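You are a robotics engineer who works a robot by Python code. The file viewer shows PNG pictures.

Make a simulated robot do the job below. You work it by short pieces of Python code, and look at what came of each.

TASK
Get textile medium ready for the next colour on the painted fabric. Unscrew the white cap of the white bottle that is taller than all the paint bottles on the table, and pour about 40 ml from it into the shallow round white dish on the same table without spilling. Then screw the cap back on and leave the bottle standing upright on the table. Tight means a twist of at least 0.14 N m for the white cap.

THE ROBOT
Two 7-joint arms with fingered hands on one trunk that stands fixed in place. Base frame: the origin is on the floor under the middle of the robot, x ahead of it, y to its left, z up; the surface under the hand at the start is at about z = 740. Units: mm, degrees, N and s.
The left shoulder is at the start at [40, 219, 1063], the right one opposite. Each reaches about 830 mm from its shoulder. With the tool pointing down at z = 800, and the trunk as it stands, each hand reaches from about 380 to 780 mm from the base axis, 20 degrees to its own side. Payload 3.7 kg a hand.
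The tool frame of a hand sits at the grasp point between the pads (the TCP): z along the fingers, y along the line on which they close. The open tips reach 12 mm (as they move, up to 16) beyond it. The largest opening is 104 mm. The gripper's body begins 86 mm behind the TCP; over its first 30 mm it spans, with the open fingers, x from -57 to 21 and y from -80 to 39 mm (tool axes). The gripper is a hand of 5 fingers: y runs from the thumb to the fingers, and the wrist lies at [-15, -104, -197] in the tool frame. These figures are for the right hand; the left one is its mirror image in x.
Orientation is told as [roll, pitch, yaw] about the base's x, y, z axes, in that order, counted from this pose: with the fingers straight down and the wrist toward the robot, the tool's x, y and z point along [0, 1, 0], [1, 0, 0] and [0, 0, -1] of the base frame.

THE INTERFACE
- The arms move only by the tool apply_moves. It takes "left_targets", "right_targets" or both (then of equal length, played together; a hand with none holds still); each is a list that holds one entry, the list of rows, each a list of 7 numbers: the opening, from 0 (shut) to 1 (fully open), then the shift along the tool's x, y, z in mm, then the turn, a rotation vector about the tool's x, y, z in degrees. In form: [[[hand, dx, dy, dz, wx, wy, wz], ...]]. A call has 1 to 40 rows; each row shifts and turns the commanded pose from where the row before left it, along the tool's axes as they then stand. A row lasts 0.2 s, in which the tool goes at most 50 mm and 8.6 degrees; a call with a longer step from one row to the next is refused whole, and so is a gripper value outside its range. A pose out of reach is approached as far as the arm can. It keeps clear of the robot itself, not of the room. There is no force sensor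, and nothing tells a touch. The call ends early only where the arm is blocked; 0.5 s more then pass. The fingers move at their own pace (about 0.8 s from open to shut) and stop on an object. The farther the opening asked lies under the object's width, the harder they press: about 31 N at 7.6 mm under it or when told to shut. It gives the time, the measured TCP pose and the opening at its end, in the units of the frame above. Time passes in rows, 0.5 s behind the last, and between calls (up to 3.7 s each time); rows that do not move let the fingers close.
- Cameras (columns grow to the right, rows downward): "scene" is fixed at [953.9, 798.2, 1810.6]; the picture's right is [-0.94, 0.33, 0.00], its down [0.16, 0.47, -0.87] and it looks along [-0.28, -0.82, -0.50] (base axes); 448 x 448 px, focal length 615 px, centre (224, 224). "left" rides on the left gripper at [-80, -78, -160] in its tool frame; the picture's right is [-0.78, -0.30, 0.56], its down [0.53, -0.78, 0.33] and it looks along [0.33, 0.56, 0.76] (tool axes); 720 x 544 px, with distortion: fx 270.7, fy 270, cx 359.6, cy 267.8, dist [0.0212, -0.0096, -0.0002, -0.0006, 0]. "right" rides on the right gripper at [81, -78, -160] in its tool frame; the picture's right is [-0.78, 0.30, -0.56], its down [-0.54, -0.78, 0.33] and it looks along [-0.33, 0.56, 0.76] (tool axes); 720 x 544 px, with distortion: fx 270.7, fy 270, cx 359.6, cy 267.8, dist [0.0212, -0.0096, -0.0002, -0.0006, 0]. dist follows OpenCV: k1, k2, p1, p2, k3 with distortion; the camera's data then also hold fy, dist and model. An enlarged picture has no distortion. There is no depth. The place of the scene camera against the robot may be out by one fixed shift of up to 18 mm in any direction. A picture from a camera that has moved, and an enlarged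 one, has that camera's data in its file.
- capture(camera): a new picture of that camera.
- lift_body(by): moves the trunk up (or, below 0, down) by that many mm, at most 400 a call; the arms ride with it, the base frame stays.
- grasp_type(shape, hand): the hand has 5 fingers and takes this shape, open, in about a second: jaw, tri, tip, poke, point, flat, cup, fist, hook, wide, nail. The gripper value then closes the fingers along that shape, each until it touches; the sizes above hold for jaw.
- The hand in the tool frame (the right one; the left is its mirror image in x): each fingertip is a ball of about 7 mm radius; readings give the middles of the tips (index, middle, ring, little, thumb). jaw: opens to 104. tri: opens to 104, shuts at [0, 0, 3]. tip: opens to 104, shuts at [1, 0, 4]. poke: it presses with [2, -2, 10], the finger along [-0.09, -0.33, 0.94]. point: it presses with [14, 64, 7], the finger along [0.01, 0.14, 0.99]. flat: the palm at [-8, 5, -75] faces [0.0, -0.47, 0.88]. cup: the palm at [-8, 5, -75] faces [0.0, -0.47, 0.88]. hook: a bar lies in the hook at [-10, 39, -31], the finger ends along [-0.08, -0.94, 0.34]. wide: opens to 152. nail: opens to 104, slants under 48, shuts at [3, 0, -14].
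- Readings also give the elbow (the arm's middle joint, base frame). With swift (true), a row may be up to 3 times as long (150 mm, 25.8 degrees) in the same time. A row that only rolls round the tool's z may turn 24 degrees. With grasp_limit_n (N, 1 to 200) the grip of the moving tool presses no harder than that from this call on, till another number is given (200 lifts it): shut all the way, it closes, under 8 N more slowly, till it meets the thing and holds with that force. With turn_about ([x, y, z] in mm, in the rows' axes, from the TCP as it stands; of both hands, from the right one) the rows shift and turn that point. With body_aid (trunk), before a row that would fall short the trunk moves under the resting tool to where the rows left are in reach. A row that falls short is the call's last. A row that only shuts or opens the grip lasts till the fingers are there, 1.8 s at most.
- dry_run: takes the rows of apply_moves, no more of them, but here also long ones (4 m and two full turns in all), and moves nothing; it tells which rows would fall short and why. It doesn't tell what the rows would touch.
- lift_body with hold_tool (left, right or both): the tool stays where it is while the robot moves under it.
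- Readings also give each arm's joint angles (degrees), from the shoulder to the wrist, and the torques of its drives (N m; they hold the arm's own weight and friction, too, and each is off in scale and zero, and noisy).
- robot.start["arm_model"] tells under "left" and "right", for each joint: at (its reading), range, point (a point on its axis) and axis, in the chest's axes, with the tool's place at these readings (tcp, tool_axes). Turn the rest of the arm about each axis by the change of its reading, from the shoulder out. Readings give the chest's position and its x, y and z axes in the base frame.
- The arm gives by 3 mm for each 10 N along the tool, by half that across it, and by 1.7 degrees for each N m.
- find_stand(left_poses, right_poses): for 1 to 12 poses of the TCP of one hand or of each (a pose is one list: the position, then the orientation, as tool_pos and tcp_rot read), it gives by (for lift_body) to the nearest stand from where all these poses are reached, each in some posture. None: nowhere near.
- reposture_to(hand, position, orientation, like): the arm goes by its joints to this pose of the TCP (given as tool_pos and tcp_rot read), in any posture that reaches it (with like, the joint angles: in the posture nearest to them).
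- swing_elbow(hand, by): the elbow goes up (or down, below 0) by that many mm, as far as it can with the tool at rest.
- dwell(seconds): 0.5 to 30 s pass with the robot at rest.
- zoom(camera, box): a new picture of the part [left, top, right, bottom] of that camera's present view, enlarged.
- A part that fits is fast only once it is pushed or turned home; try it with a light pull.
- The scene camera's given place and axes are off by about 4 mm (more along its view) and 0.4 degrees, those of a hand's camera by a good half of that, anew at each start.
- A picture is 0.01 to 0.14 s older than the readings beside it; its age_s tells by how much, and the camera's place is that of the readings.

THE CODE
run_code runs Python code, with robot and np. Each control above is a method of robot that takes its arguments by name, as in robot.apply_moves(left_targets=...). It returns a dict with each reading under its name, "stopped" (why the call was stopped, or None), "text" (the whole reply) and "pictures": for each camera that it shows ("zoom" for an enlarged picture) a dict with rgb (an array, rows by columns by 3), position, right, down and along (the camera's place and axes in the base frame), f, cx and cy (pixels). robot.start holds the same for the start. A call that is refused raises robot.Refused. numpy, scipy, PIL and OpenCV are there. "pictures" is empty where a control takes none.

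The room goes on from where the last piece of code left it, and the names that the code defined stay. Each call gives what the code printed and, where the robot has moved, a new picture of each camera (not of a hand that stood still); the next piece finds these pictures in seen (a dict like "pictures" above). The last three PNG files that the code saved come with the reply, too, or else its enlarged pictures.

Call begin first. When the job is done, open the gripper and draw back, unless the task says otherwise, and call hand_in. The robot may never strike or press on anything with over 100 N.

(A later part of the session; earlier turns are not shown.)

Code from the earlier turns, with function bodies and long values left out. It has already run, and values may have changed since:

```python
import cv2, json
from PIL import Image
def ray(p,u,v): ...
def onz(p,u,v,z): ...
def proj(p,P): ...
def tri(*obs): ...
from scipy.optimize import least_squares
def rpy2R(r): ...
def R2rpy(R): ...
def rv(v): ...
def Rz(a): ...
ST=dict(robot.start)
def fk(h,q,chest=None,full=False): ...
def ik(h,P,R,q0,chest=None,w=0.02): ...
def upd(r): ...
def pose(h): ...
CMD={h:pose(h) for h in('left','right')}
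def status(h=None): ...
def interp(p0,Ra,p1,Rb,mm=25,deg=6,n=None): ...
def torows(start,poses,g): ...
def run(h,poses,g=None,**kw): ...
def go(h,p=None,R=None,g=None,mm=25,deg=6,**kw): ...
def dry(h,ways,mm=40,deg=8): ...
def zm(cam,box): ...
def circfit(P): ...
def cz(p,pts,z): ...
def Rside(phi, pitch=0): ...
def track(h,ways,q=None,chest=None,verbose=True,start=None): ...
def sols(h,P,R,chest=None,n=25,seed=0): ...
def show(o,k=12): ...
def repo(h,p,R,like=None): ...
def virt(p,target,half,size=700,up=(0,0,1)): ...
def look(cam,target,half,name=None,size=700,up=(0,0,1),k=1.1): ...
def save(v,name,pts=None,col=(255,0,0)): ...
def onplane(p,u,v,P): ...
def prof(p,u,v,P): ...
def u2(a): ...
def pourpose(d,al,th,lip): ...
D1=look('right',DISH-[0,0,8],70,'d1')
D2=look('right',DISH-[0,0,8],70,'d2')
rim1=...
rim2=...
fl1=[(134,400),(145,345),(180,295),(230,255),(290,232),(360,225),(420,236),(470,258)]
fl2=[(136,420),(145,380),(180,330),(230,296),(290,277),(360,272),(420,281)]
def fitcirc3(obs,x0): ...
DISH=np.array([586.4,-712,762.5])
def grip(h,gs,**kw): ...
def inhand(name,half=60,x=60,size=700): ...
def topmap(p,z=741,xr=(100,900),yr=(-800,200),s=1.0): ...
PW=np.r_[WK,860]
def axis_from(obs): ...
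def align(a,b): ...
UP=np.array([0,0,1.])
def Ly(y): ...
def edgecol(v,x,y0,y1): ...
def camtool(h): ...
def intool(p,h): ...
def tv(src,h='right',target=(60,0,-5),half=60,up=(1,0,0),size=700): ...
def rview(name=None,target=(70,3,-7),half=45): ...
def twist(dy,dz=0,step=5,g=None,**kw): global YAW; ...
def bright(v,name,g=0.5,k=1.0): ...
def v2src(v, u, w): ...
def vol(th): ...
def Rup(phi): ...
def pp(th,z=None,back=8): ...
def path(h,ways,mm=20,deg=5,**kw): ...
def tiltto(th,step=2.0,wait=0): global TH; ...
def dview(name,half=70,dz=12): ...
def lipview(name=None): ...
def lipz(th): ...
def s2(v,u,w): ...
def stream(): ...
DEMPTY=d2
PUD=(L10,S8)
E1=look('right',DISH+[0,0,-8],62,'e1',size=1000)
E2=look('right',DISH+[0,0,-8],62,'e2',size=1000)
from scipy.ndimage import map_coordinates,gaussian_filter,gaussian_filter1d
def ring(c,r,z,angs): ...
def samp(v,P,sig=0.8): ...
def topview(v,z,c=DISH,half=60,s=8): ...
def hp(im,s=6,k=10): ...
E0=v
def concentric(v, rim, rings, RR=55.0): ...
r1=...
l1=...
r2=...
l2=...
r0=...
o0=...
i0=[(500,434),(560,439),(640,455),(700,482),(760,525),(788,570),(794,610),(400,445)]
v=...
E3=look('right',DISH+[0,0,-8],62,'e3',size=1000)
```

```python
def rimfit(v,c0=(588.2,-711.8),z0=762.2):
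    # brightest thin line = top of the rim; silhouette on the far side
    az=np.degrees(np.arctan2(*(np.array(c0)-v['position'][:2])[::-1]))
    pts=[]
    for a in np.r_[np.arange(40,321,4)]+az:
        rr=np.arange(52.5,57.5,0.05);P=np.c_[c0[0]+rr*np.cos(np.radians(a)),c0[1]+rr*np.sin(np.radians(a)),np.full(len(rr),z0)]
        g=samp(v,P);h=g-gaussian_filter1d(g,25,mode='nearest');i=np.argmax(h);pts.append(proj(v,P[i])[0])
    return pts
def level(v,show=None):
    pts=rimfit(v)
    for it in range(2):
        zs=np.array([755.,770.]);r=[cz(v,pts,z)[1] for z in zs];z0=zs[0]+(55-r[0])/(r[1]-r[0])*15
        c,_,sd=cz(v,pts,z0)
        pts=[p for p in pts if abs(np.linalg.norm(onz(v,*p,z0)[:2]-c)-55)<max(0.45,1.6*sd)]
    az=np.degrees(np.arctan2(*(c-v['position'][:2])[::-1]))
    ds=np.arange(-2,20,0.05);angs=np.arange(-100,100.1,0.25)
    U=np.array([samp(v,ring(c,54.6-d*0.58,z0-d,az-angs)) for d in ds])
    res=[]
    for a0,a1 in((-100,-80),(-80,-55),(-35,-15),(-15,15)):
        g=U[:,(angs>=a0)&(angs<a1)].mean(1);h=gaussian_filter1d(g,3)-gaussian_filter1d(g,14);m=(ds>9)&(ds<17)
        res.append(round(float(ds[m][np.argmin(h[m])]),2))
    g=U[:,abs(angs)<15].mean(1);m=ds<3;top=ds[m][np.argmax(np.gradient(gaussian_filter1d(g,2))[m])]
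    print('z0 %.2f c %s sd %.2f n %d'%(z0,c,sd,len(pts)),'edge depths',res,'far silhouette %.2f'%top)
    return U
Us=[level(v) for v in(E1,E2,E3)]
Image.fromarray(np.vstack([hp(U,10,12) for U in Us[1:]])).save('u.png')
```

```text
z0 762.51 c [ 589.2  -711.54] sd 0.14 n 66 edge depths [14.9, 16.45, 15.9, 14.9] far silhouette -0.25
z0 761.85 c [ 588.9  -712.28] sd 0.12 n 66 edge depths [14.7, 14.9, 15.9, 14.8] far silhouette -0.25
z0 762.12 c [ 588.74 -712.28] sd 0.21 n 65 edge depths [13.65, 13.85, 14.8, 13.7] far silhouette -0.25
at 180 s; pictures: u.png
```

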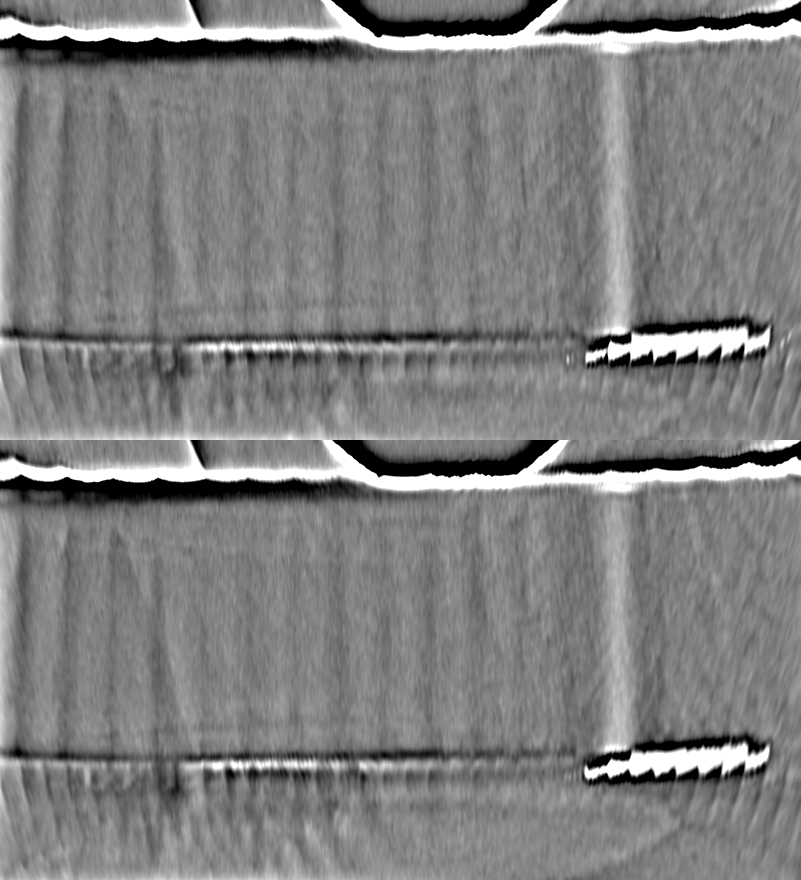

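```python
def refl(v,c,z0):
    az=np.degrees(np.arctan2(*(np.array(c)-v['position'][:2])[::-1]));ds=np.arange(12,18,0.05);out=[]
    for a0,a1 in((-45,-25),(-25,-5),(-5,15)):
        g=np.array([samp(v,ring(c,55.1,z0-2*d,az+np.arange(a0,a1,0.2))).mean() for d in ds])
        dg=np.gradient(gaussian_filter1d(g,2));dg=dg-gaussian_filter1d(dg,15);i=np.argmin(dg[8:-8])+8;out.append((round(ds[i],2),round(dg[i],3)))
    print(out)
refl(E1,[589.2,-711.54],762.51);refl(E2,[588.9,-712.28],761.85);refl(E3,[588.74,-712.28],762.12)
import os,glob
fs=sorted(glob.glob('*_zoom.png'));print(fs[-45:])
im=Image.open(fs[-1]);print(im.info)
```

```text
[(np.float64(16.2), np.float64(-0.533)), (np.float64(16.25), np.float64(-0.327)), (np.float64(16.3), np.float64(-0.245))]
[(np.float64(16.15), np.float64(-0.326)), (np.float64(16.25), np.float64(-0.209)), (np.float64(16.3), np.float64(-0.177))]
[(np.float64(15.0), np.float64(-0.362)), (np.float64(15.05), np.float64(-0.215)), (np.float64(15.15), np.float64(-0.231))]
[]
Traceback (most recent call last):
  File "code57", line 11, in <module>
    im=Image.open(fs[-1]);print(im.info)
                  ~~^^^^
IndexError: list index out of range
at 180 s; pictures: none, as the robot has not moved
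```

```python
print(os.getcwd(),os.listdir('.')[:80])
fs=sorted(glob.glob('**/*zoom*.png',recursive=True));print(len(fs),fs[-50:])
```

```text
/workdir/runs/start0 ['l1.png', 'e2h.png', 's3.png', 'a1.png', 's5.png', 'now.json', 'h3.png', '.link', 'b4.png', 'e2.png', 'l10.png', 'e1h.png', 's7.png', 'e0h.png', 'a2.png', 'h5.png', 's6.png', 'cmp.png', 'l2.png', 'h4.png', '.new', 'l6.png', 'l3.png', 's4.png', 'l9.png', 'h1.png', '.mark', 'h8.png', 'l8b.png', 'd3.png', 'd2.png', 's8.png', 'map.png', 'd0.png', '.shown', 's2.png', 'h2.png', 'a0.png', 'b2.png', 'lp.png', 'b6.png', 'u.png', 'printed.txt', 'l4.png', 'h6.png', 'pics', 'l5.png', 'e3.png', 'd1.png', 'b3.png', 'lp0.png', 'b1.png', 'b5.png', 'l8.png', 'l7.png', 'h7.png', 'e1.png']
96 ['pics/154_zoom.png', 'pics/158_zoom.png', 'pics/168_zoom.png', 'pics/170_zoom.png', 'pics/174_zoom.png', 'pics/177_zoom.png', 'pics/179_zoom.png', 'pics/181_zoom.png', 'pics/185_zoom.png', 'pics/187_zoom.png', 'pics/189_zoom.png', 'pics/191_zoom.png', 'pics/193_zoom.png', 'pics/195_zoom.png', 'pics/197_zoom.png', 'pics/199_zoom.png', 'pics/201_zoom.png', 'pics/204_zoom.png', 'pics/205_zoom.png', 'pics/207_zoom.png', 'pics/208_zoom.png', 'pics/210_zoom.png', 'pics/212_zoom.png', 'pics/214_zoom.png', 'pics/216_zoom.png', 'pics/218_zoom.png', 'pics/220_zoom.png', 'pics/223_zoom.png', 'pics/225_zoom.png', 'pics/227_zoom.png', 'pics/229_zoom.png', 'pics/231_zoom.png', 'pics/233_zoom.png', 'pics/236_zoom.png', 'pics/238_zoom.png', 'pics/240_zoom.png', 'pics/242_zoom.png', 'pics/244_zoom.png', 'pics/246_zoom.png', 'pics/250_zoom.png', 'pics/253_zoom.png', 'pics/257_zoom.png', 'pics/260_zoom.png', 'pics/264_zoom.png', 'pics/267_zoom.png', 'pics/270_zoom.png', 'pics/274_zoom.png', 'pics/277_zoom.png', 'pics/278_zoom.png', 'pics/282_zoom.png']
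at 180 s; pictures: none, as the robot has not moved
```

```python
for n in(253,257,260,264):
    im=Image.open(f'pics/{n}_zoom.png');print(n,im.size,im.info)
```

```text
253 (720, 546) {}
257 (720, 546) {}
260 (720, 546) {}
264 (720, 546) {}
at 180 s; pictures: none, as the robot has not moved
```

```python
print(sorted(os.listdir('pics'))[-48:])
for n in(246,250,253,257):
    im=Image.open(f'pics/{n}_zoom.png');im.load();print(n,im.info,getattr(im,'text',None))
```

```text
['257_zoom.json', '257_zoom.png', '259_right.json', '259_right.png', '260_zoom.json', '260_zoom.png', '261_left.json', '261_left.png', '261_right.json', '261_right.png', '261_scene.json', '261_scene.png', '263_right.json', '263_right.png', '264_zoom.json', '264_zoom.png', '266_right.json', '266_right.png', '267_zoom.json', '267_zoom.png', '268_left.json', '268_left.png', '268_right.json', '268_right.png', '268_scene.json', '268_scene.png', '270_zoom.json', '270_zoom.png', '273_right.json', '273_right.png', '274_zoom.json', '274_zoom.png', '276_right.json', '276_right.png', '277_zoom.json', '277_zoom.png', '278_zoom.json', '278_zoom.png', '281_right.json', '281_right.png', '282_zoom.json', '282_zoom.png', '283_left.json', '283_left.png', '283_right.json', '283_right.png', '283_scene.json', '283_scene.png']
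246 {} {}
250 {} {}
253 {} {}
257 {} {}
at 180 s; pictures: none, as the robot has not moved
```

```python
def loadpic(n):
    d=json.load(open(f'pics/{n}.json'));d={k:(np.array(v) if isinstance(v,list) else v) for k,v in d.items()};d['rgb']=np.array(Image.open(f'pics/{n}.png').convert('RGB'));return d
for n in(238,240,242,244,246,250,253):
    d=loadpic(f'{n}_zoom');print(n,d.get('position'),d.get('age_s'),[k for k in d if k not in('rgb','position','right','down','along','f','cx','cy')])
PR=virt(loadpic('246_zoom'),DISH+[0,0,-8],62,1000);PL=virt(PUD[0]['src'],DISH+[0,0,-8],62,1000);PS=virt(PUD[1]['src'],DISH+[9,6,-12],62,1000)
save(PR,'pr');save(PL,'pl');save(PS,'ps')
```

```text
238 [ 461.5 -603.   853.5] 0.113 ['age_s']
240 [ 462.3 -601.6  853.2] 0.09 ['age_s']
242 [ 953.9  798.2 1810.6] 0.091 ['age_s']
244 [ 311.2  117.  1221.9] 0.093 ['age_s']
246 [ 462.2 -601.7  853.2] 0.113 ['age_s']
250 [ 463.1 -602.4  853.6] 0.12 ['age_s']
253 [ 463.1 -602.4  853.6] 0.103 ['age_s']
at 180 s; pictures: pr.png, pl.png, ps.png
```

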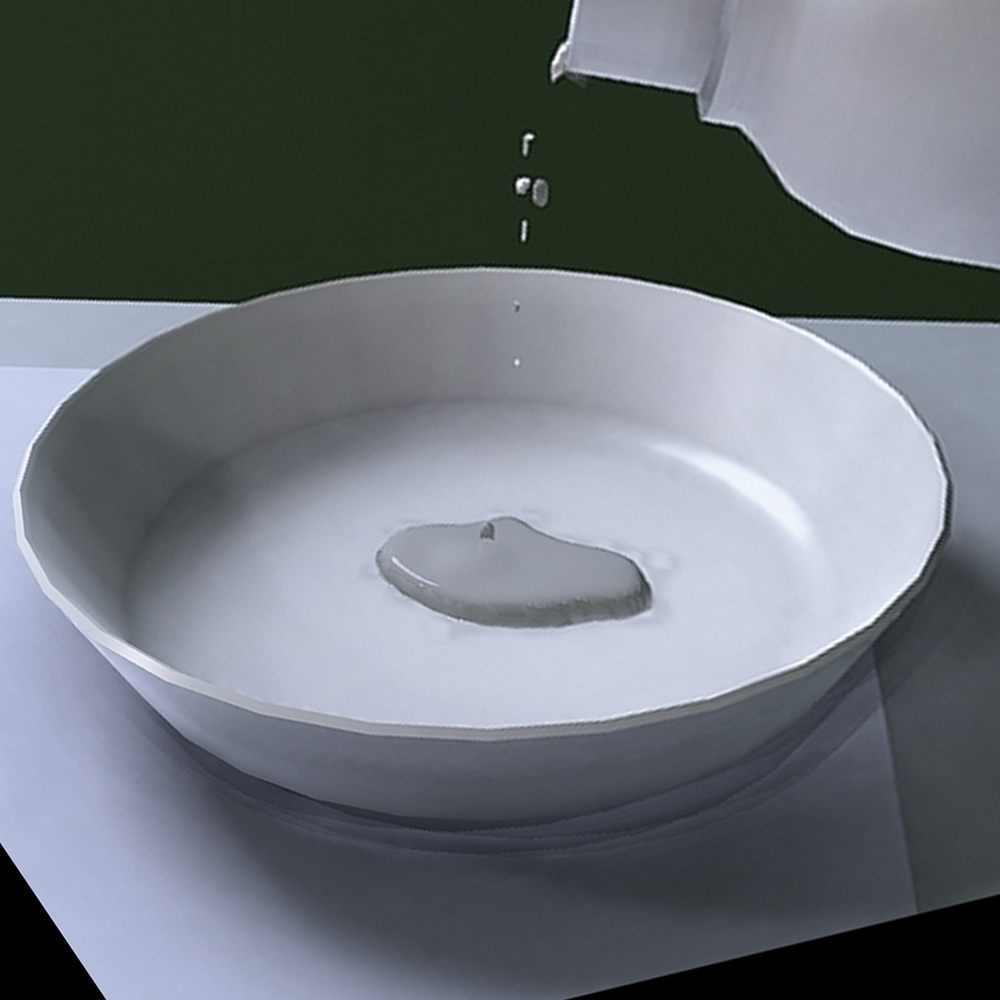

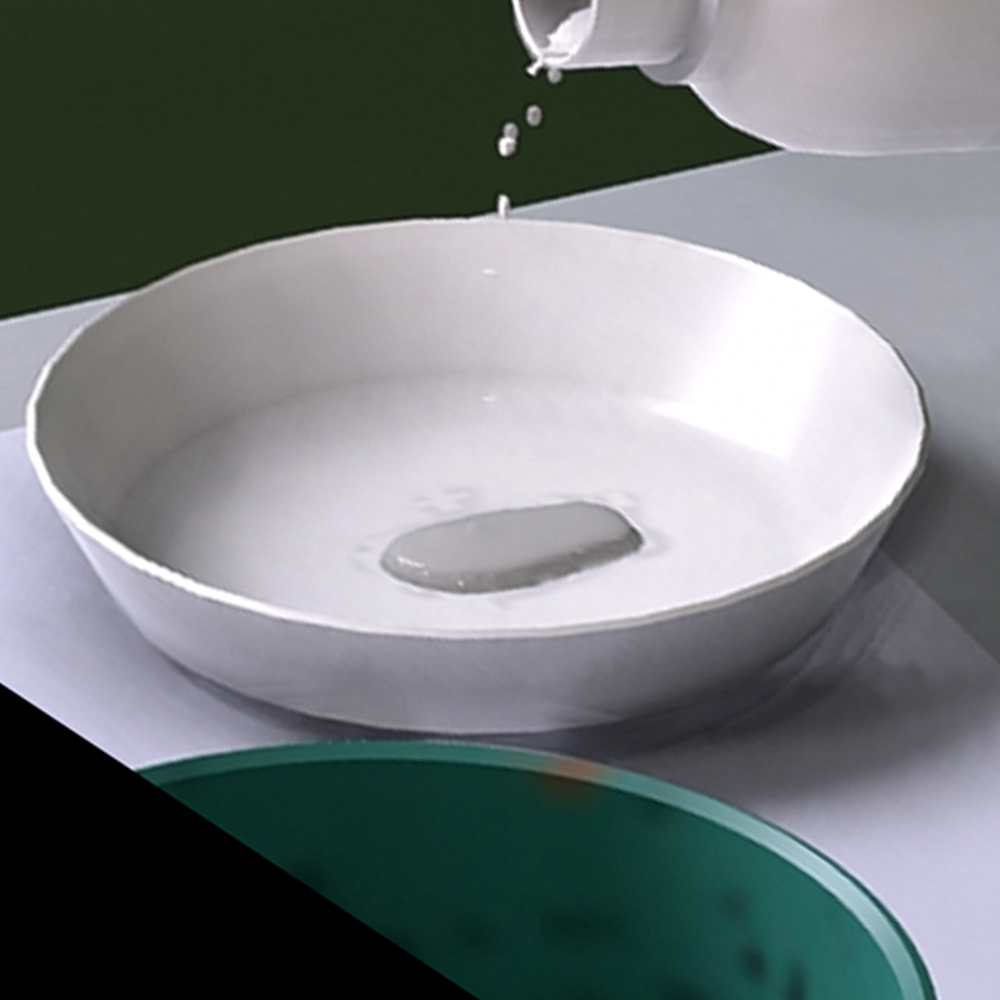

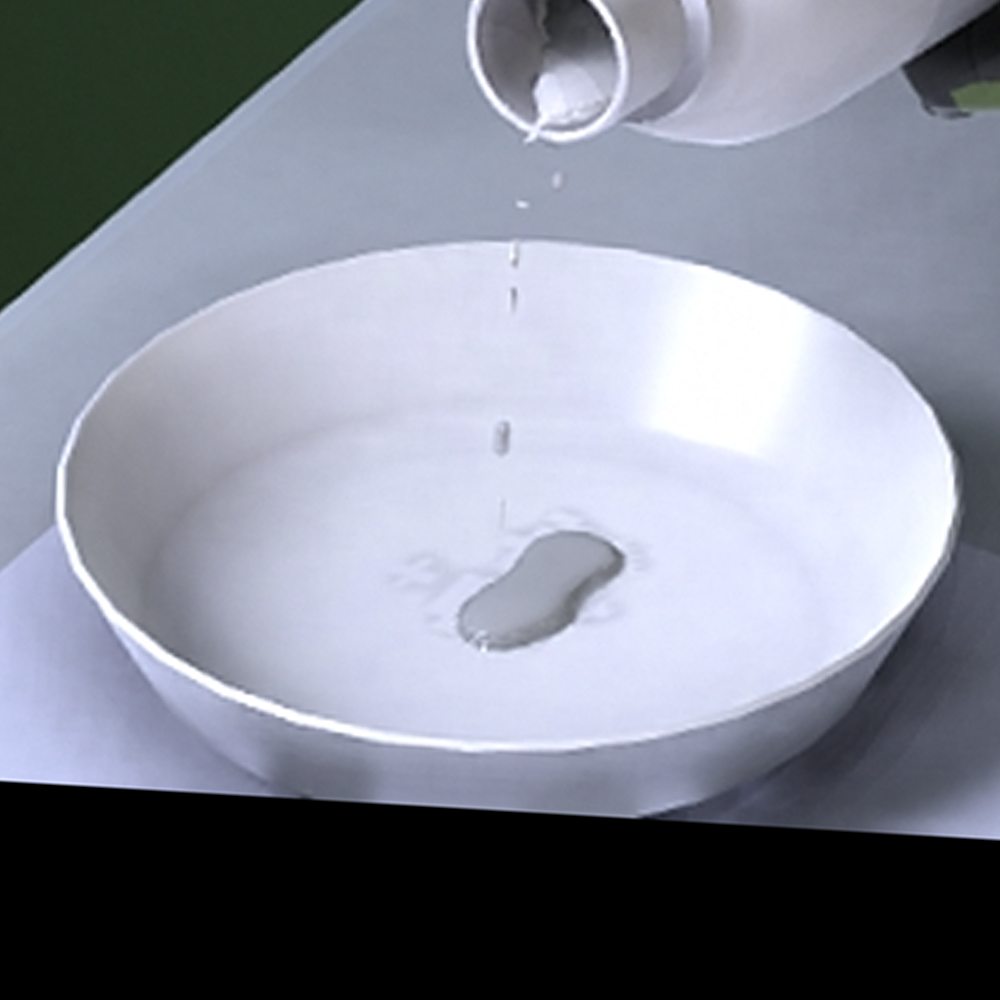

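```python
rPL=[(30,422),(42,382),(80,335),(145,292),(230,257),(330,231),(450,220),(570,222),(680,241),(780,277),(855,322),(905,372),(926,425),(917,475),(880,525),(815,568),(725,602),(615,625),(490,634),(370,629),(255,606),(160,572),(85,527),(42,475)]
rPS=[(62,480),(64,525),(85,575),(130,632),(205,685),(300,722),(410,743),(520,750),(630,741),(740,712),(830,672),(900,618),(945,558),(957,500),(950,455),(915,392),(850,332),(770,288),(660,255),(520,241),(400,250),(290,275),(190,318),(115,375),(78,430)]
cal={}
for n,v,rim in(('R',PR,rimfit(PR)),('L',PL,rPL),('S',PS,rPS)):
    z0=762.2
    if n=='R':
        zs=np.array([755.,770.]);r=[cz(v,rim,z)[1] for z in zs];z0=zs[0]+(55-r[0])/(r[1]-r[0])*15
    c,r,sd=cz(v,rim,z0);print(n,z0,c,r,sd);cal[n]=(v,c,z0,r/55)
def flo(n,d,half=30,s=8):
    v,c,z0,k=cal[n];xs=np.arange(-half,half,1/s);A,B=np.meshgrid(xs,xs)
    P=np.c_[c[0]-k*B.ravel(),c[1]-k*A.ravel(),np.full(A.size,z0-k*d)]
    return samp(v,P).reshape(A.shape)
def feat(im):
    pud=im<np.percentile(im,60)-22
    pud=cv2.dilate(pud.astype(np.uint8),np.ones((15,15)))>0
    w=(~pud).astype(float);bg=gaussian_filter(im*w,14)/np.maximum(gaussian_filter(w,14),1e-3)
    return gaussian_filter((im-bg)*w,2),~pud
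for d in np.arange(17,24.1,0.5):
    F={n:feat(flo(n,d)) for n in'RLS'};o=[]
    for a,b in('LS','RS','RL'):
        m=F[a][1]&F[b][1];o.append(np.corrcoef(F[a][0][m],F[b][0][m])[0,1])
    print(d,np.round(o,3))
Image.fromarray(np.hstack([hp(flo(n,20.5),20,7) for n in'RLS'])).save('fl.png')
```

```text
R 761.9977468005054 [ 589.08 -711.1 ] 55.00000000000476 0.4097856079728888
L 762.2 [ 591.18 -718.13] 55.590057564871756 0.4262903364210303
S 762.2 [ 597.78 -691.34] 55.060566476555124 0.22801879639705508
17.0 [0.11 0.02 0.  ]
17.5 [ 0.19  0.02 -0.03]
18.0 [ 0.28  0.02 -0.01]
18.5 [0.36 0.03 0.08]
19.0 [0.43 0.09 0.21]
19.5 [0.46 0.2  0.32]
20.0 [0.44 0.28 0.38]
20.5 [0.36 0.25 0.37]
21.0 [0.26 0.16 0.31]
21.5 [0.16 0.05 0.23]
22.0 [ 0.05 -0.01  0.15]
22.5 [-0.03 -0.02  0.07]
23.0 [-0.08 -0.02  0.02]
23.5 [-0.1  -0.01  0.01]
24.0 [-0.08 -0.03  0.01]
at 180 s; pictures: fl.png
```

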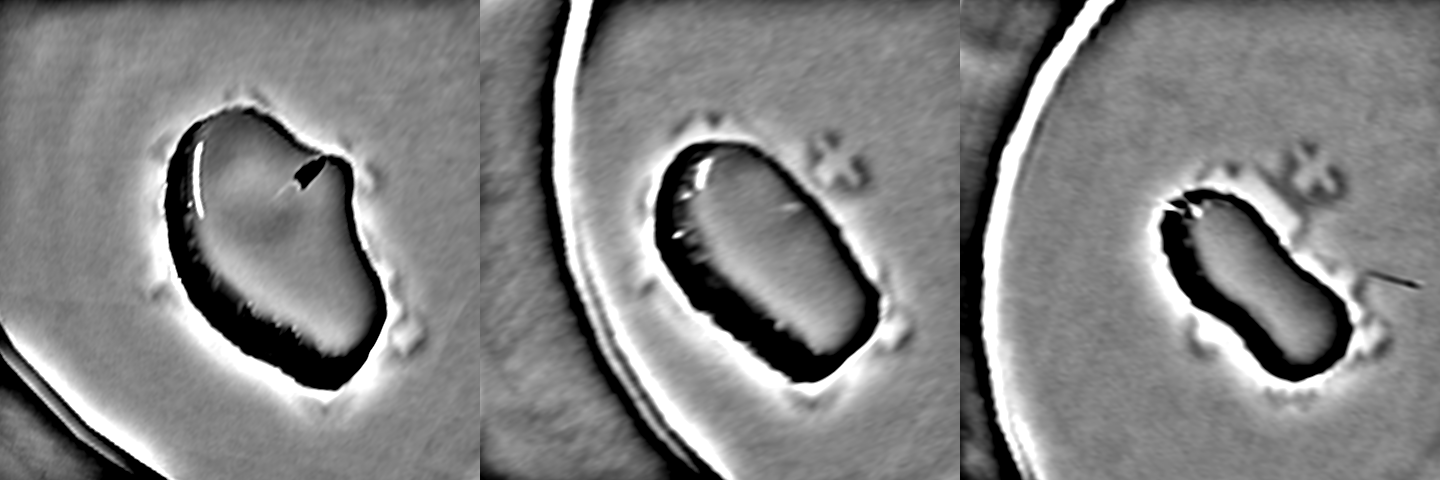

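```python
tiltto(84,2.5,1);print(stream()[:2])
tiltto(89.0,0.9,0)
tiltto(90.3,0.35,8);d2=dview('d2',75,15)
tiltto(90.3,1,12);d3=dview('d3',75,15);print(stream()[:2])
tiltto(80,2.0,8)
tiltto(62,2.5,4)
E4=look('right',DISH+[0,0,-8],62,'e4',size=1000)
def level2(v):
    pts=rimfit(v)
    for it in range(2):
        zs=np.array([755.,770.]);r=[cz(v,pts,z)[1] for z in zs];z0=zs[0]+(55-r[0])/(r[1]-r[0])*15
        c,_,sd=cz(v,pts,z0);pts=[p for p in pts if abs(np.linalg.norm(onz(v,*p,z0)[:2]-c)-55)<max(0.45,1.6*sd)]
    level(v);refl(v,c,z0)
level2(E4)
def dishvol(d):
    x=np.arange(d,20,0.01);return (np.pi*np.interp(x,[0,16.8,20],[54.4,44.5,39.4])**2).sum()*0.01/1000+0.6
print([(d,round(dishvol(d),1)) for d in(16.25,15.07,14,13.5,13,12.5)])
```

```text
TH 84 hand tilt 84.04 mouth [ 579.64 -718.08  815.42] w 33.8 t 182.7 tq [11.16, 6.75, 4.19, -2.83, -0.42, 1.43, 0.03]
(0, (np.int64(335), np.int64(196)))
TH 89.0 hand tilt 88.99 mouth [ 580.78 -718.74  815.44] w 33.8 t 184.3 tq [10.24, 5.48, 4.61, -3.14, -0.58, 1.3, 0.08]
TH 90.3 hand tilt 90.14 mouth [ 581.64 -717.94  814.05] w 33.8 t 186.8 tq [11.04, 5.88, 4.52, -2.72, -0.51, 1.26, 0.0]
TH 90.3 hand tilt 90.14 mouth [ 581.64 -717.94  814.05] w 33.8 t 189.9 tq [11.0, 5.83, 4.33, -2.79, -0.48, 1.27, 0.06]
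(0, (np.int64(312), np.int64(185)))
TH 80 hand tilt 80.16 mouth [ 578.7  -719.55  814.77] w 33.8 t 193.2 tq [10.89, 7.2, 4.01, -3.12, -0.45, 1.36, 0.02]
TH 62 hand tilt 61.80 mouth [ 578.14 -721.6   857.74] w 33.8 t 195.7 tq [10.18, 7.89, 4.5, -2.8, -0.44, 1.37, -0.01]
z0 762.12 c [ 589.1  -711.79] sd 0.11 n 66 edge depths [12.4, 12.65, 13.65, 12.55] far silhouette -0.20
[(np.float64(13.8), np.float64(-0.393)), (np.float64(13.85), np.float64(-0.286)), (np.float64(14.0), np.float64(-0.229))]
[(16.25, np.float64(21.8)), (15.07, np.float64(29.3)), (14, np.float64(36.4)), (13.5, np.float64(39.8)), (13, np.float64(43.2)), (12.5, np.float64(46.6))]
at 196 s; pictures: scene, d2.png, d3.png, e4.png
```

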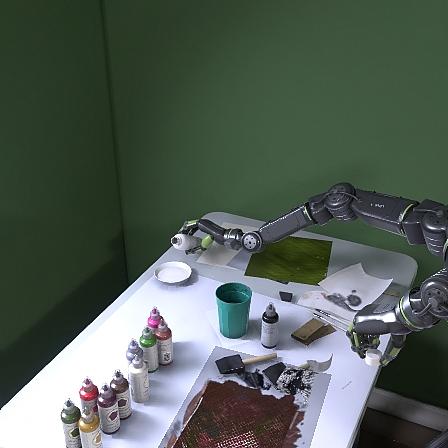

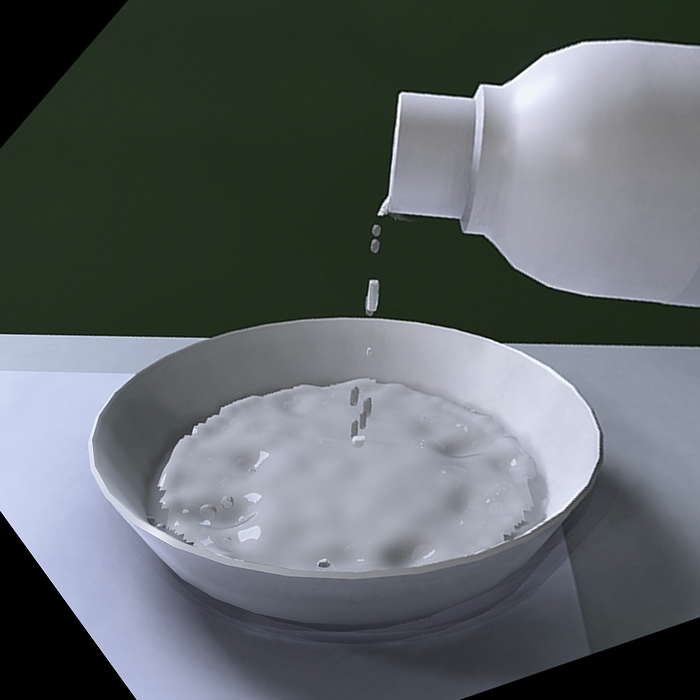

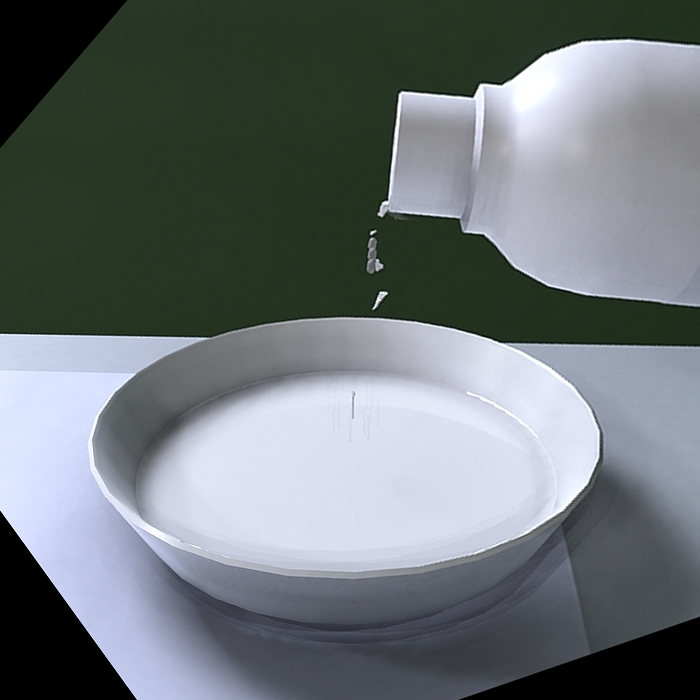

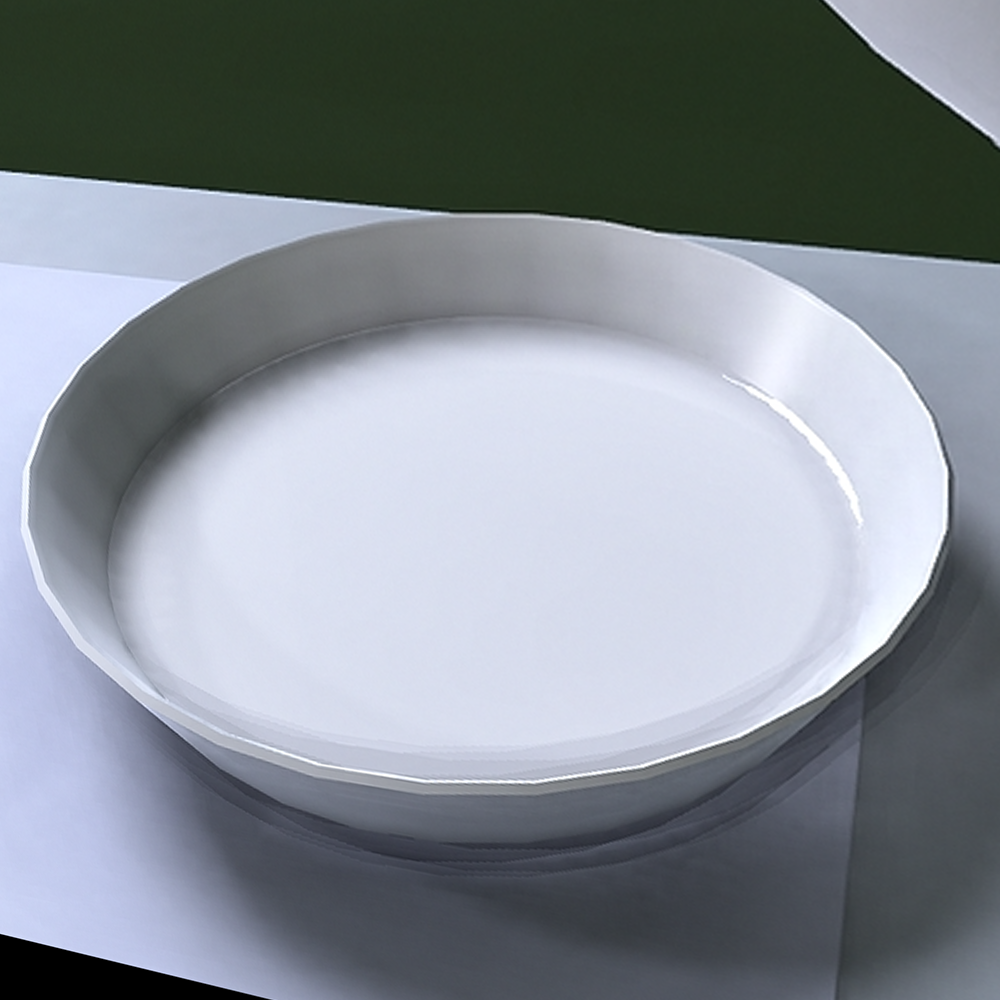

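```python
tiltto(40,2.5,2)
path('right',[pp(20,950,20),pp(3,1005,35)],mm=12,deg=3)
O1=look('right',DISH+[-10,-10,-15],120,'o1')
AXH=np.array([0.99,0.13,-0.03]);AXH/=np.linalg.norm(AXH);MOH=np.array([82,12.3,-9.5])
back=[([545,-720,940],Rup(0)),([510,-560,985],Rup(25)),([490,-380,995],Rup(48)),([450,-190,985],Rup(65)),([410,-120,920],Rup(72)),(PW,Rup(72))]
track('right',back);r=dry('right',back)
```

```text
TH 40 hand tilt 39.84 mouth [ 573.02 -723.24  903.01] w 33.8 t 198.2 tq [10.51, 7.96, 4.84, -2.58, -0.55, 1.26, 0.04]
[ 545 -720  940] q [ 62.  83. -87.  70. 137.  35.  46.] err 0.0 elb [  93. -532. 1037.] wr [ 347. -618.  917.]
[ 510 -560  985] q [ 63.  98. -86.  99. 118.  29.  58.] err 0.0 elb [  18. -536. 1077.] wr [ 288. -551.  962.]
[ 490 -380  995] q [ 64.  98. -85. 117. 106.  25.  62.] err 0.0 elb [  19. -536. 1077.] wr [ 282. -459.  972.]
[ 450 -190  985] q [ 63.  85. -86. 134. 126.  29.  32.] err 0.0 elb [  83. -534. 1044.] wr [ 274. -326.  962.]
[ 410 -120  920] q [ 54.  74. -92. 134. 113.  37.  30.] err 0.0 elb [ 125. -520. 1002.] wr [ 252. -277.  897.]
[ 375. -100.  860.] q [ 45.  68. -98. 131. 102.  46.  29.] err 0.0 elb [ 134. -507.  966.] wr [ 217. -257.  837.]
every row is in reach
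right fingertips at the last pose, as now bent (base frame): [[402.0, -104.0, 870.0], [403.0, -105.0, 852.0], [403.0, -110.0, 837.0], [399.0, -121.0, 821.0], [352.0, -89.0, 860.0]]
at 201 s; pictures: scene, right, o1.png
```

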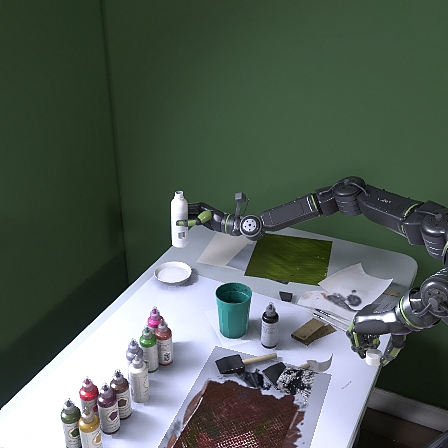

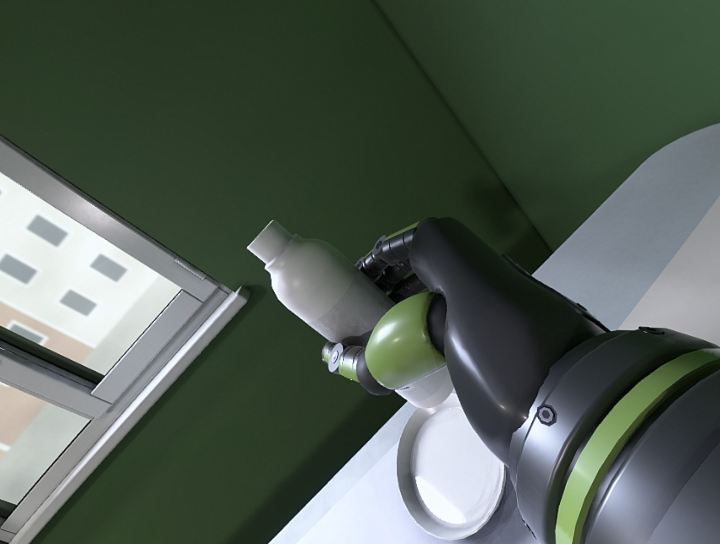

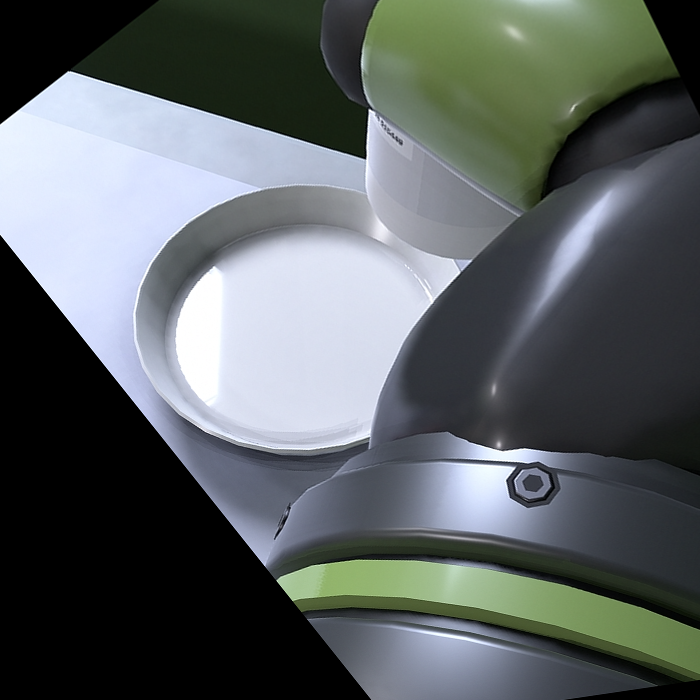

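```python
path('right',back,mm=18,deg=4);status('right');print(ST['right_fingertips'])
pr,Rr=pose('right');M=pr+Rr@MOH;print(M)
path('left',[([400,-30,1020],Ly(-60)),(M+[10,35,55],Ly(-90))],mm=20,deg=6);YAW=-90;status('left');print(ST['left_fingertips'])
pr,Rr=pose('right');M=pr+Rr@MOH
L11=look('left',M-[0,0,60],110,'l11');H9=look('right',M+[0,0,-10],90,'h9')
```

```text
right pos [ 375.7 -100.9  860.2] rpy [88.2, -8.0, -18.1] w 33.6 err [ 0.7 -0.9  0.2] [-0.22 -0.48 -0.22] 
   q [46.0, 68.3, -99.0, 131.3, 102.4, 47.2, 29.0] elb [135.8, -509.7, 969.2] 
   tq [7.8, 4.74, 4.61, 4.45, -0.88, 0.8, 0.06]
t 211.7 stopped None chest [0.7, 0.1, 1063.5]
[[6.0, 26.8, 3.9], [-11.1, 26.4, 4.2], [-27.0, 26.5, -0.5], [-42.5, 22.2, -12.2], [2.6, -27.1, 2.3]]
[ 374.25 -107.7   943.37]
left pos [ 382.6  -73.5 1000.7] rpy [0.2, -0.2, -89.9] w 23.2 err [-1.65 -0.8   2.33] [-0.2 -0.2  0.1] 
   q [100.7, 20.5, -77.6, 100.1, 107.9, -66.9, -8.2] elb [339.0, 312.7, 1123.0] 
   tq [13.67, 1.21, 7.19, -0.24, 0.17, 0.97, -0.01]
t 214.6 stopped None chest [1.6, -1.6, 1063.4]
[[-7.7, 19.5, 3.6], [9.1, 19.2, 3.3], [25.2, -3.7, -64.8], [36.9, -5.3, -71.0], [0.0, -16.9, 3.1]]
at 215 s; pictures: scene, right, left, l11.png, h9.png
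```

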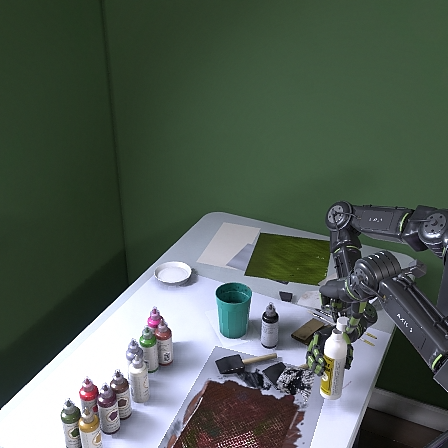

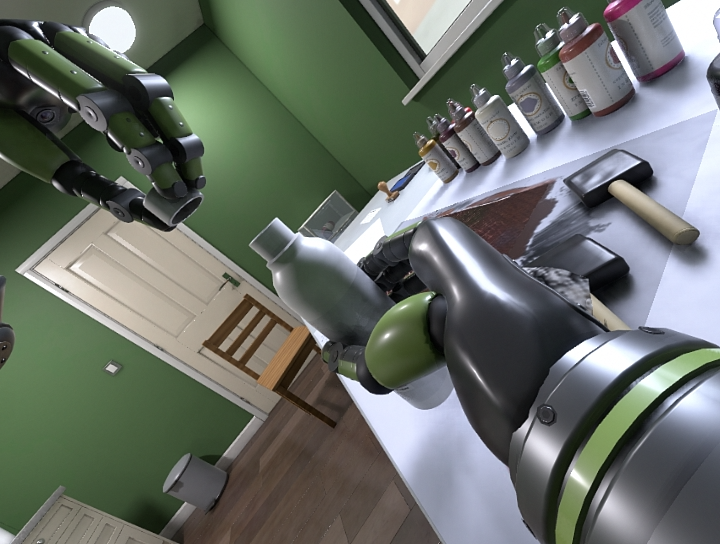

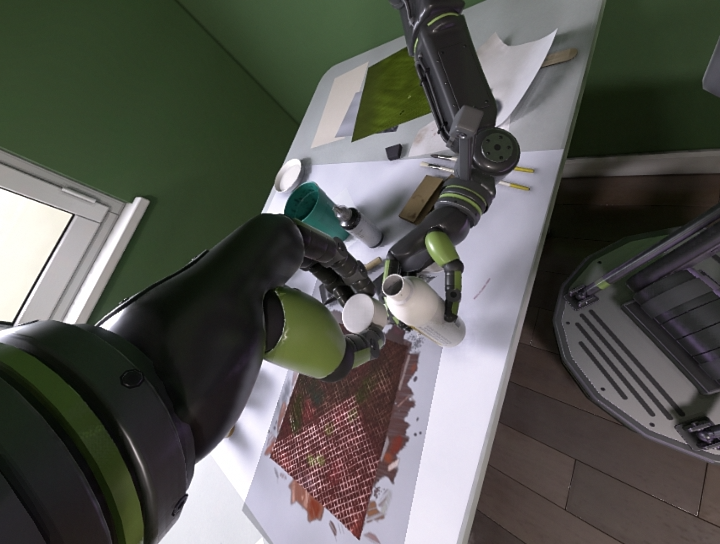

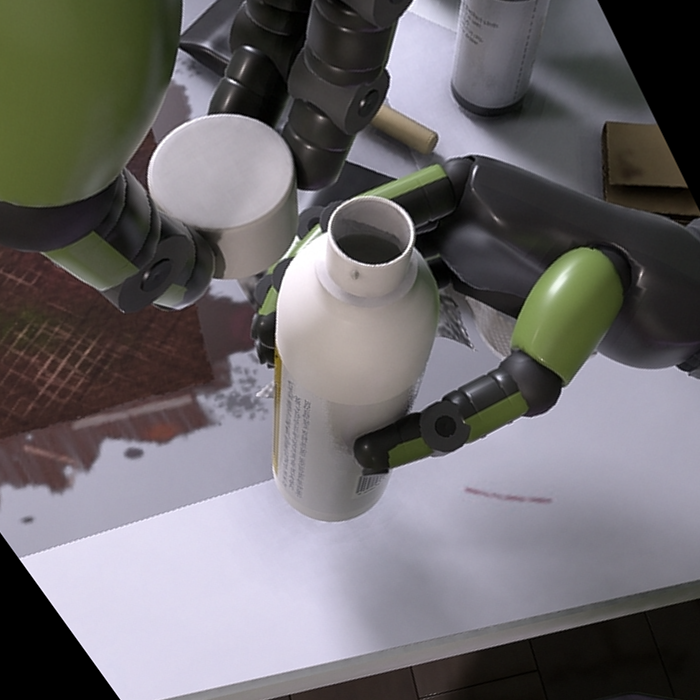

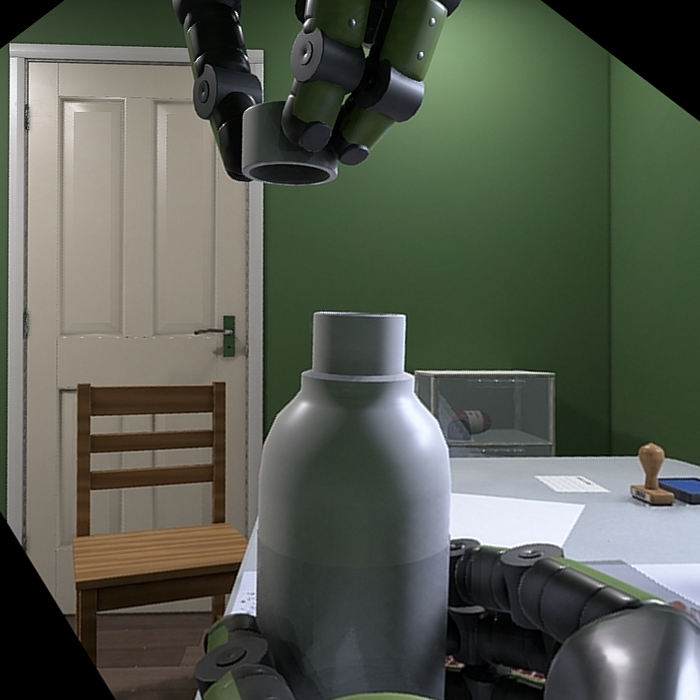

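```python
ax=axis_from([(L11,(371.5,231),(328,474)),(H9,(360,314),(353,620))]);M,e=tri((L11,371.5,231),(H9,360,314))
print(M,e,ax,np.degrees(np.arccos(ax[2])))
pr,Rr=pose('right');MOH=Rr.T@(M-pr);AXH=Rr.T@ax;print(MOH,AXH)
MT=np.array([376,-106,945.])
R=Rup(72);p=MT-R@MOH;track('right',[(p,R)])
go('right',p,R,mm=5,deg=1.5);status('right')
L12=look('left',MT-[0,0,60],100,'l12');H10=look('right',MT+[0,0,-10],80,'h10')
```

```text
[ 372.12 -114.74  943.86] [1.1, 1.1] [-0.05 -0.07  1.  ] 5.198912210366819
[ 81.3  12.  -16.7] [ 0.99  0.11 -0.12]
[376. -99. 861.] q [ 49.  70. -99. 135. 112.  44.  21.] err 0.0 elb [ 134. -510.  979.] wr [ 216. -255.  858.]
right pos [377.9 -99.3 862. ] rpy [83.4, -6.5, -17.3] w 33.6 err [ 2.38 -0.73  0.53] [ 0.18 -0.16  0.34] 
   q [48.5, 70.0, -98.6, 134.8, 112.4, 43.5, 20.3] elb [134.3, -508.5, 975.4] 
   tq [7.95, 4.9, 4.22, 4.44, -0.97, 0.68, 0.0]
t 215.6 stopped None chest [1.5, -1.4, 1063.4]
at 216 s; pictures: scene, right, l12.png, h10.png
```

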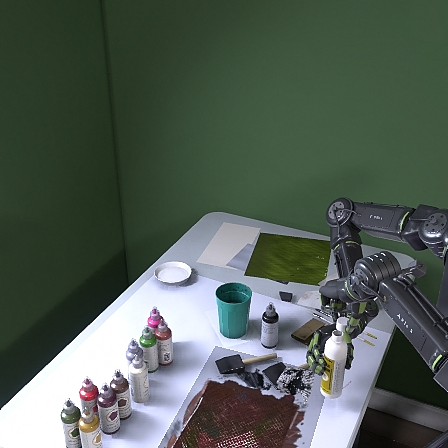

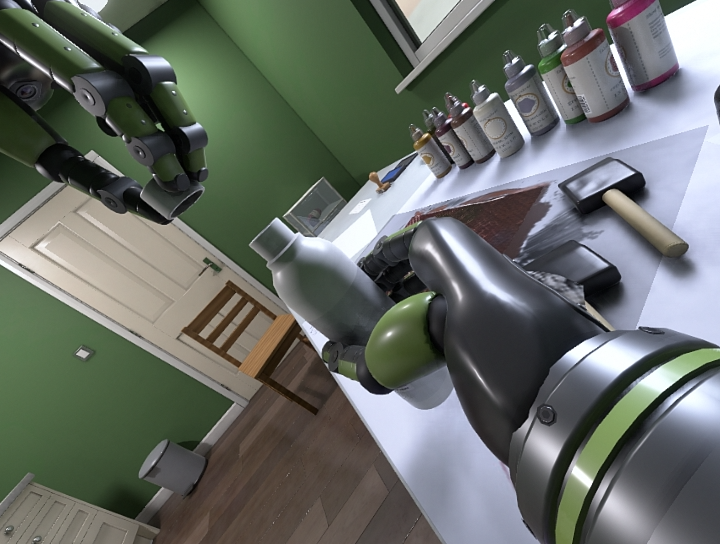

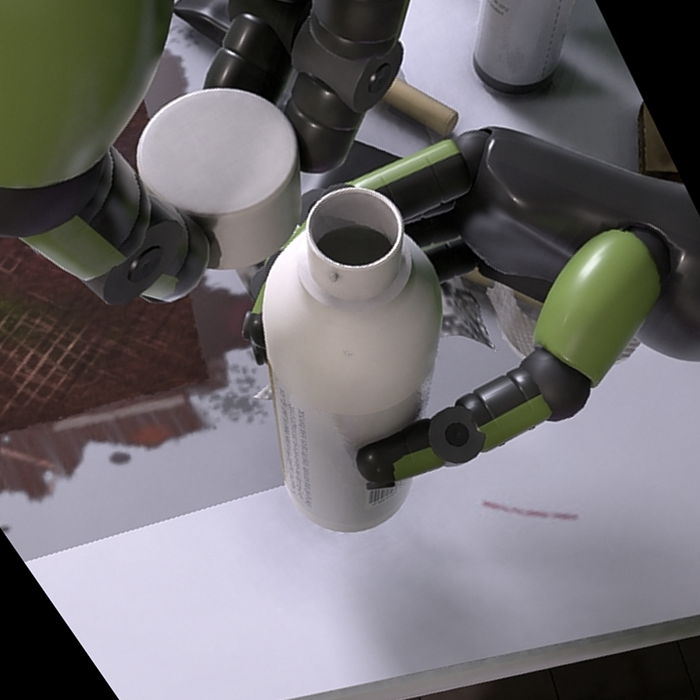

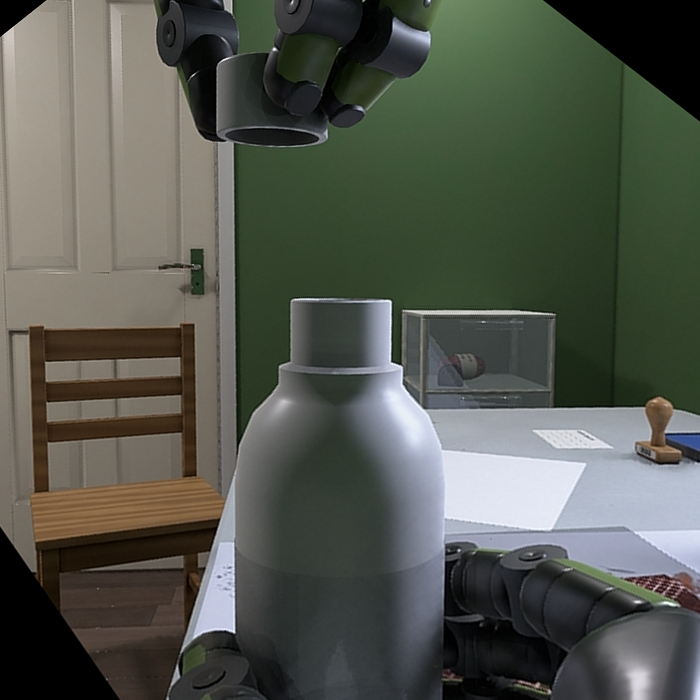

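```python
M,e=tri((L12,355.5,228),(H10,341,300));print(M,e)
path('left',[(M+[1.5,0,30],Ly(-50)),(M+[1.5,0,18],Ly(-50))],mm=10,deg=5);YAW=-50;status()
def pair(dz=4,half=30):
    a=look('left',M+[0,0,dz],half,'la');b=look('right',M+[0,0,dz],half,'ra');return a,b
LA,RA=pair()
```

```text
[ 374.52 -106.45  947.33] [1.7, 1.7]
left pos [ 375.8 -105.3  968.1] rpy [-0.1, 0.0, -49.8] w 23.3 err [-0.22  1.15  2.77] [-0.06  0.08  0.2 ] 
   q [109.8, 14.4, -89.6, 111.4, 80.5, -63.8, 54.4] elb [335.2, 278.5, 1170.0] 
   tq [12.76, 2.06, 6.99, -0.92, -0.39, 0.59, -0.07]
right pos [377.8 -99.7 862.1] rpy [83.2, -6.6, -17.5] w 33.4 err [ 2.28 -1.13  0.63] [-0.04 -0.2   0.12] 
   q [48.5, 70.0, -98.6, 134.8, 112.4, 43.5, 20.3] elb [130.7, -511.8, 977.3] 
   tq [8.19, 5.15, 5.05, 5.12, -0.92, 0.62, 0.07]
t 218.0 stopped None chest [1.4, -1.6, 1063.7]
at 218 s; pictures: scene, left, la.png, ra.png
```

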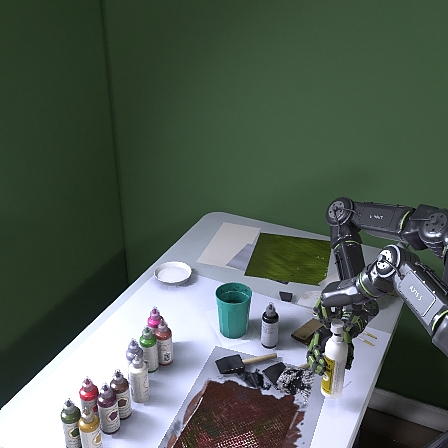

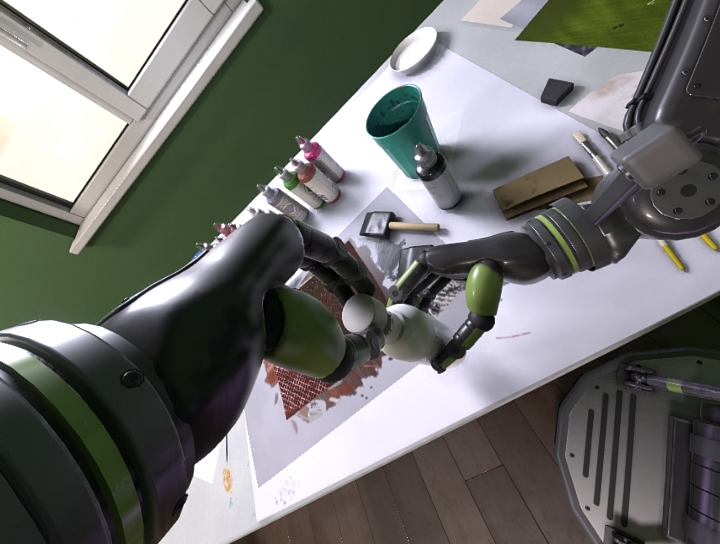

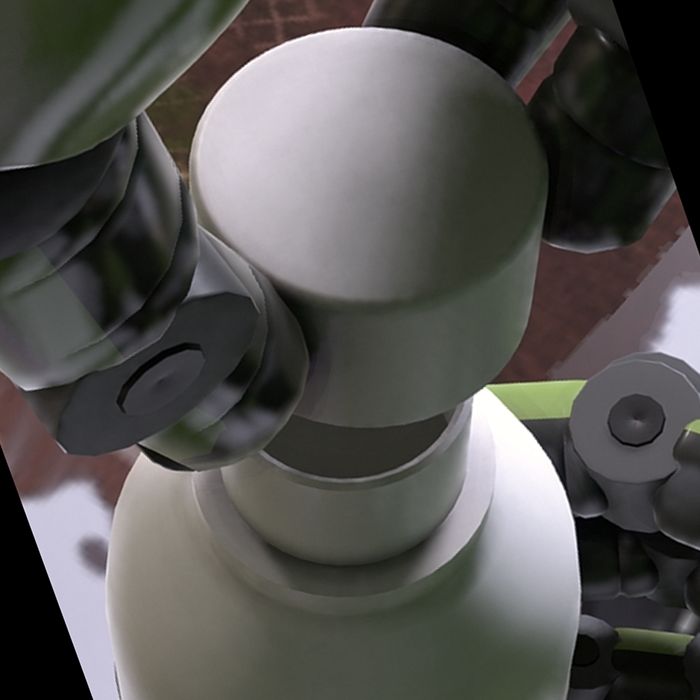

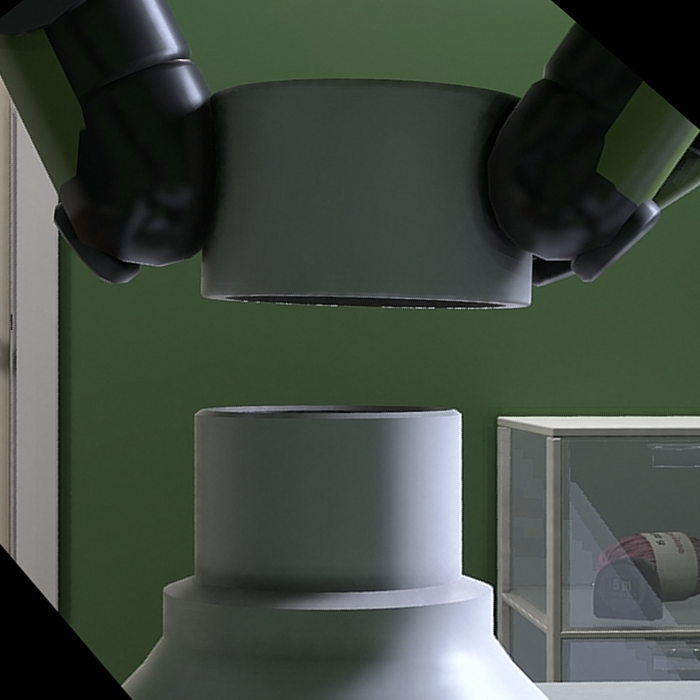

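```python
def solve_off(a,da,b,db,half=30):
    A=np.array([a['right'][:2],b['right'][:2]]);return np.linalg.solve(A,np.array([da,db])*half/350)
d=solve_off(LA,19,RA,38.5);print(d,RA['position'],LA['position'])
p,R=CMD['left']
Rc=rv(np.cross(UP,u2(112))*1.2)
capb=p+np.array([0,0,-12.])
pn=capb+Rc@(p-capb)+np.r_[-d,-6.5]
go('left',pn,Rc@R,mm=3);status('left')
LA,RA=pair(0)
```

```text
[ 2.92 -1.85] [ 246.6 -215.4  950.9] [ 263.7  -98.2 1127.5]
left pos [ 370.9 -103.2  961.9] rpy [-0.4, -1.3, -50.0] w 23.3 err [-2.11  1.17  3.07] [-0.14 -0.08 -0.  ] 
   q [109.0, 15.4, -90.1, 113.8, 77.8, -62.8, 56.6] elb [332.8, 286.2, 1165.9] 
   tq [12.4, 1.69, 7.13, -1.04, -0.46, 0.63, -0.04]
t 218.8 stopped None chest [1.3, -1.5, 1063.7]
at 219 s; pictures: scene, left, la.png, ra.png
```

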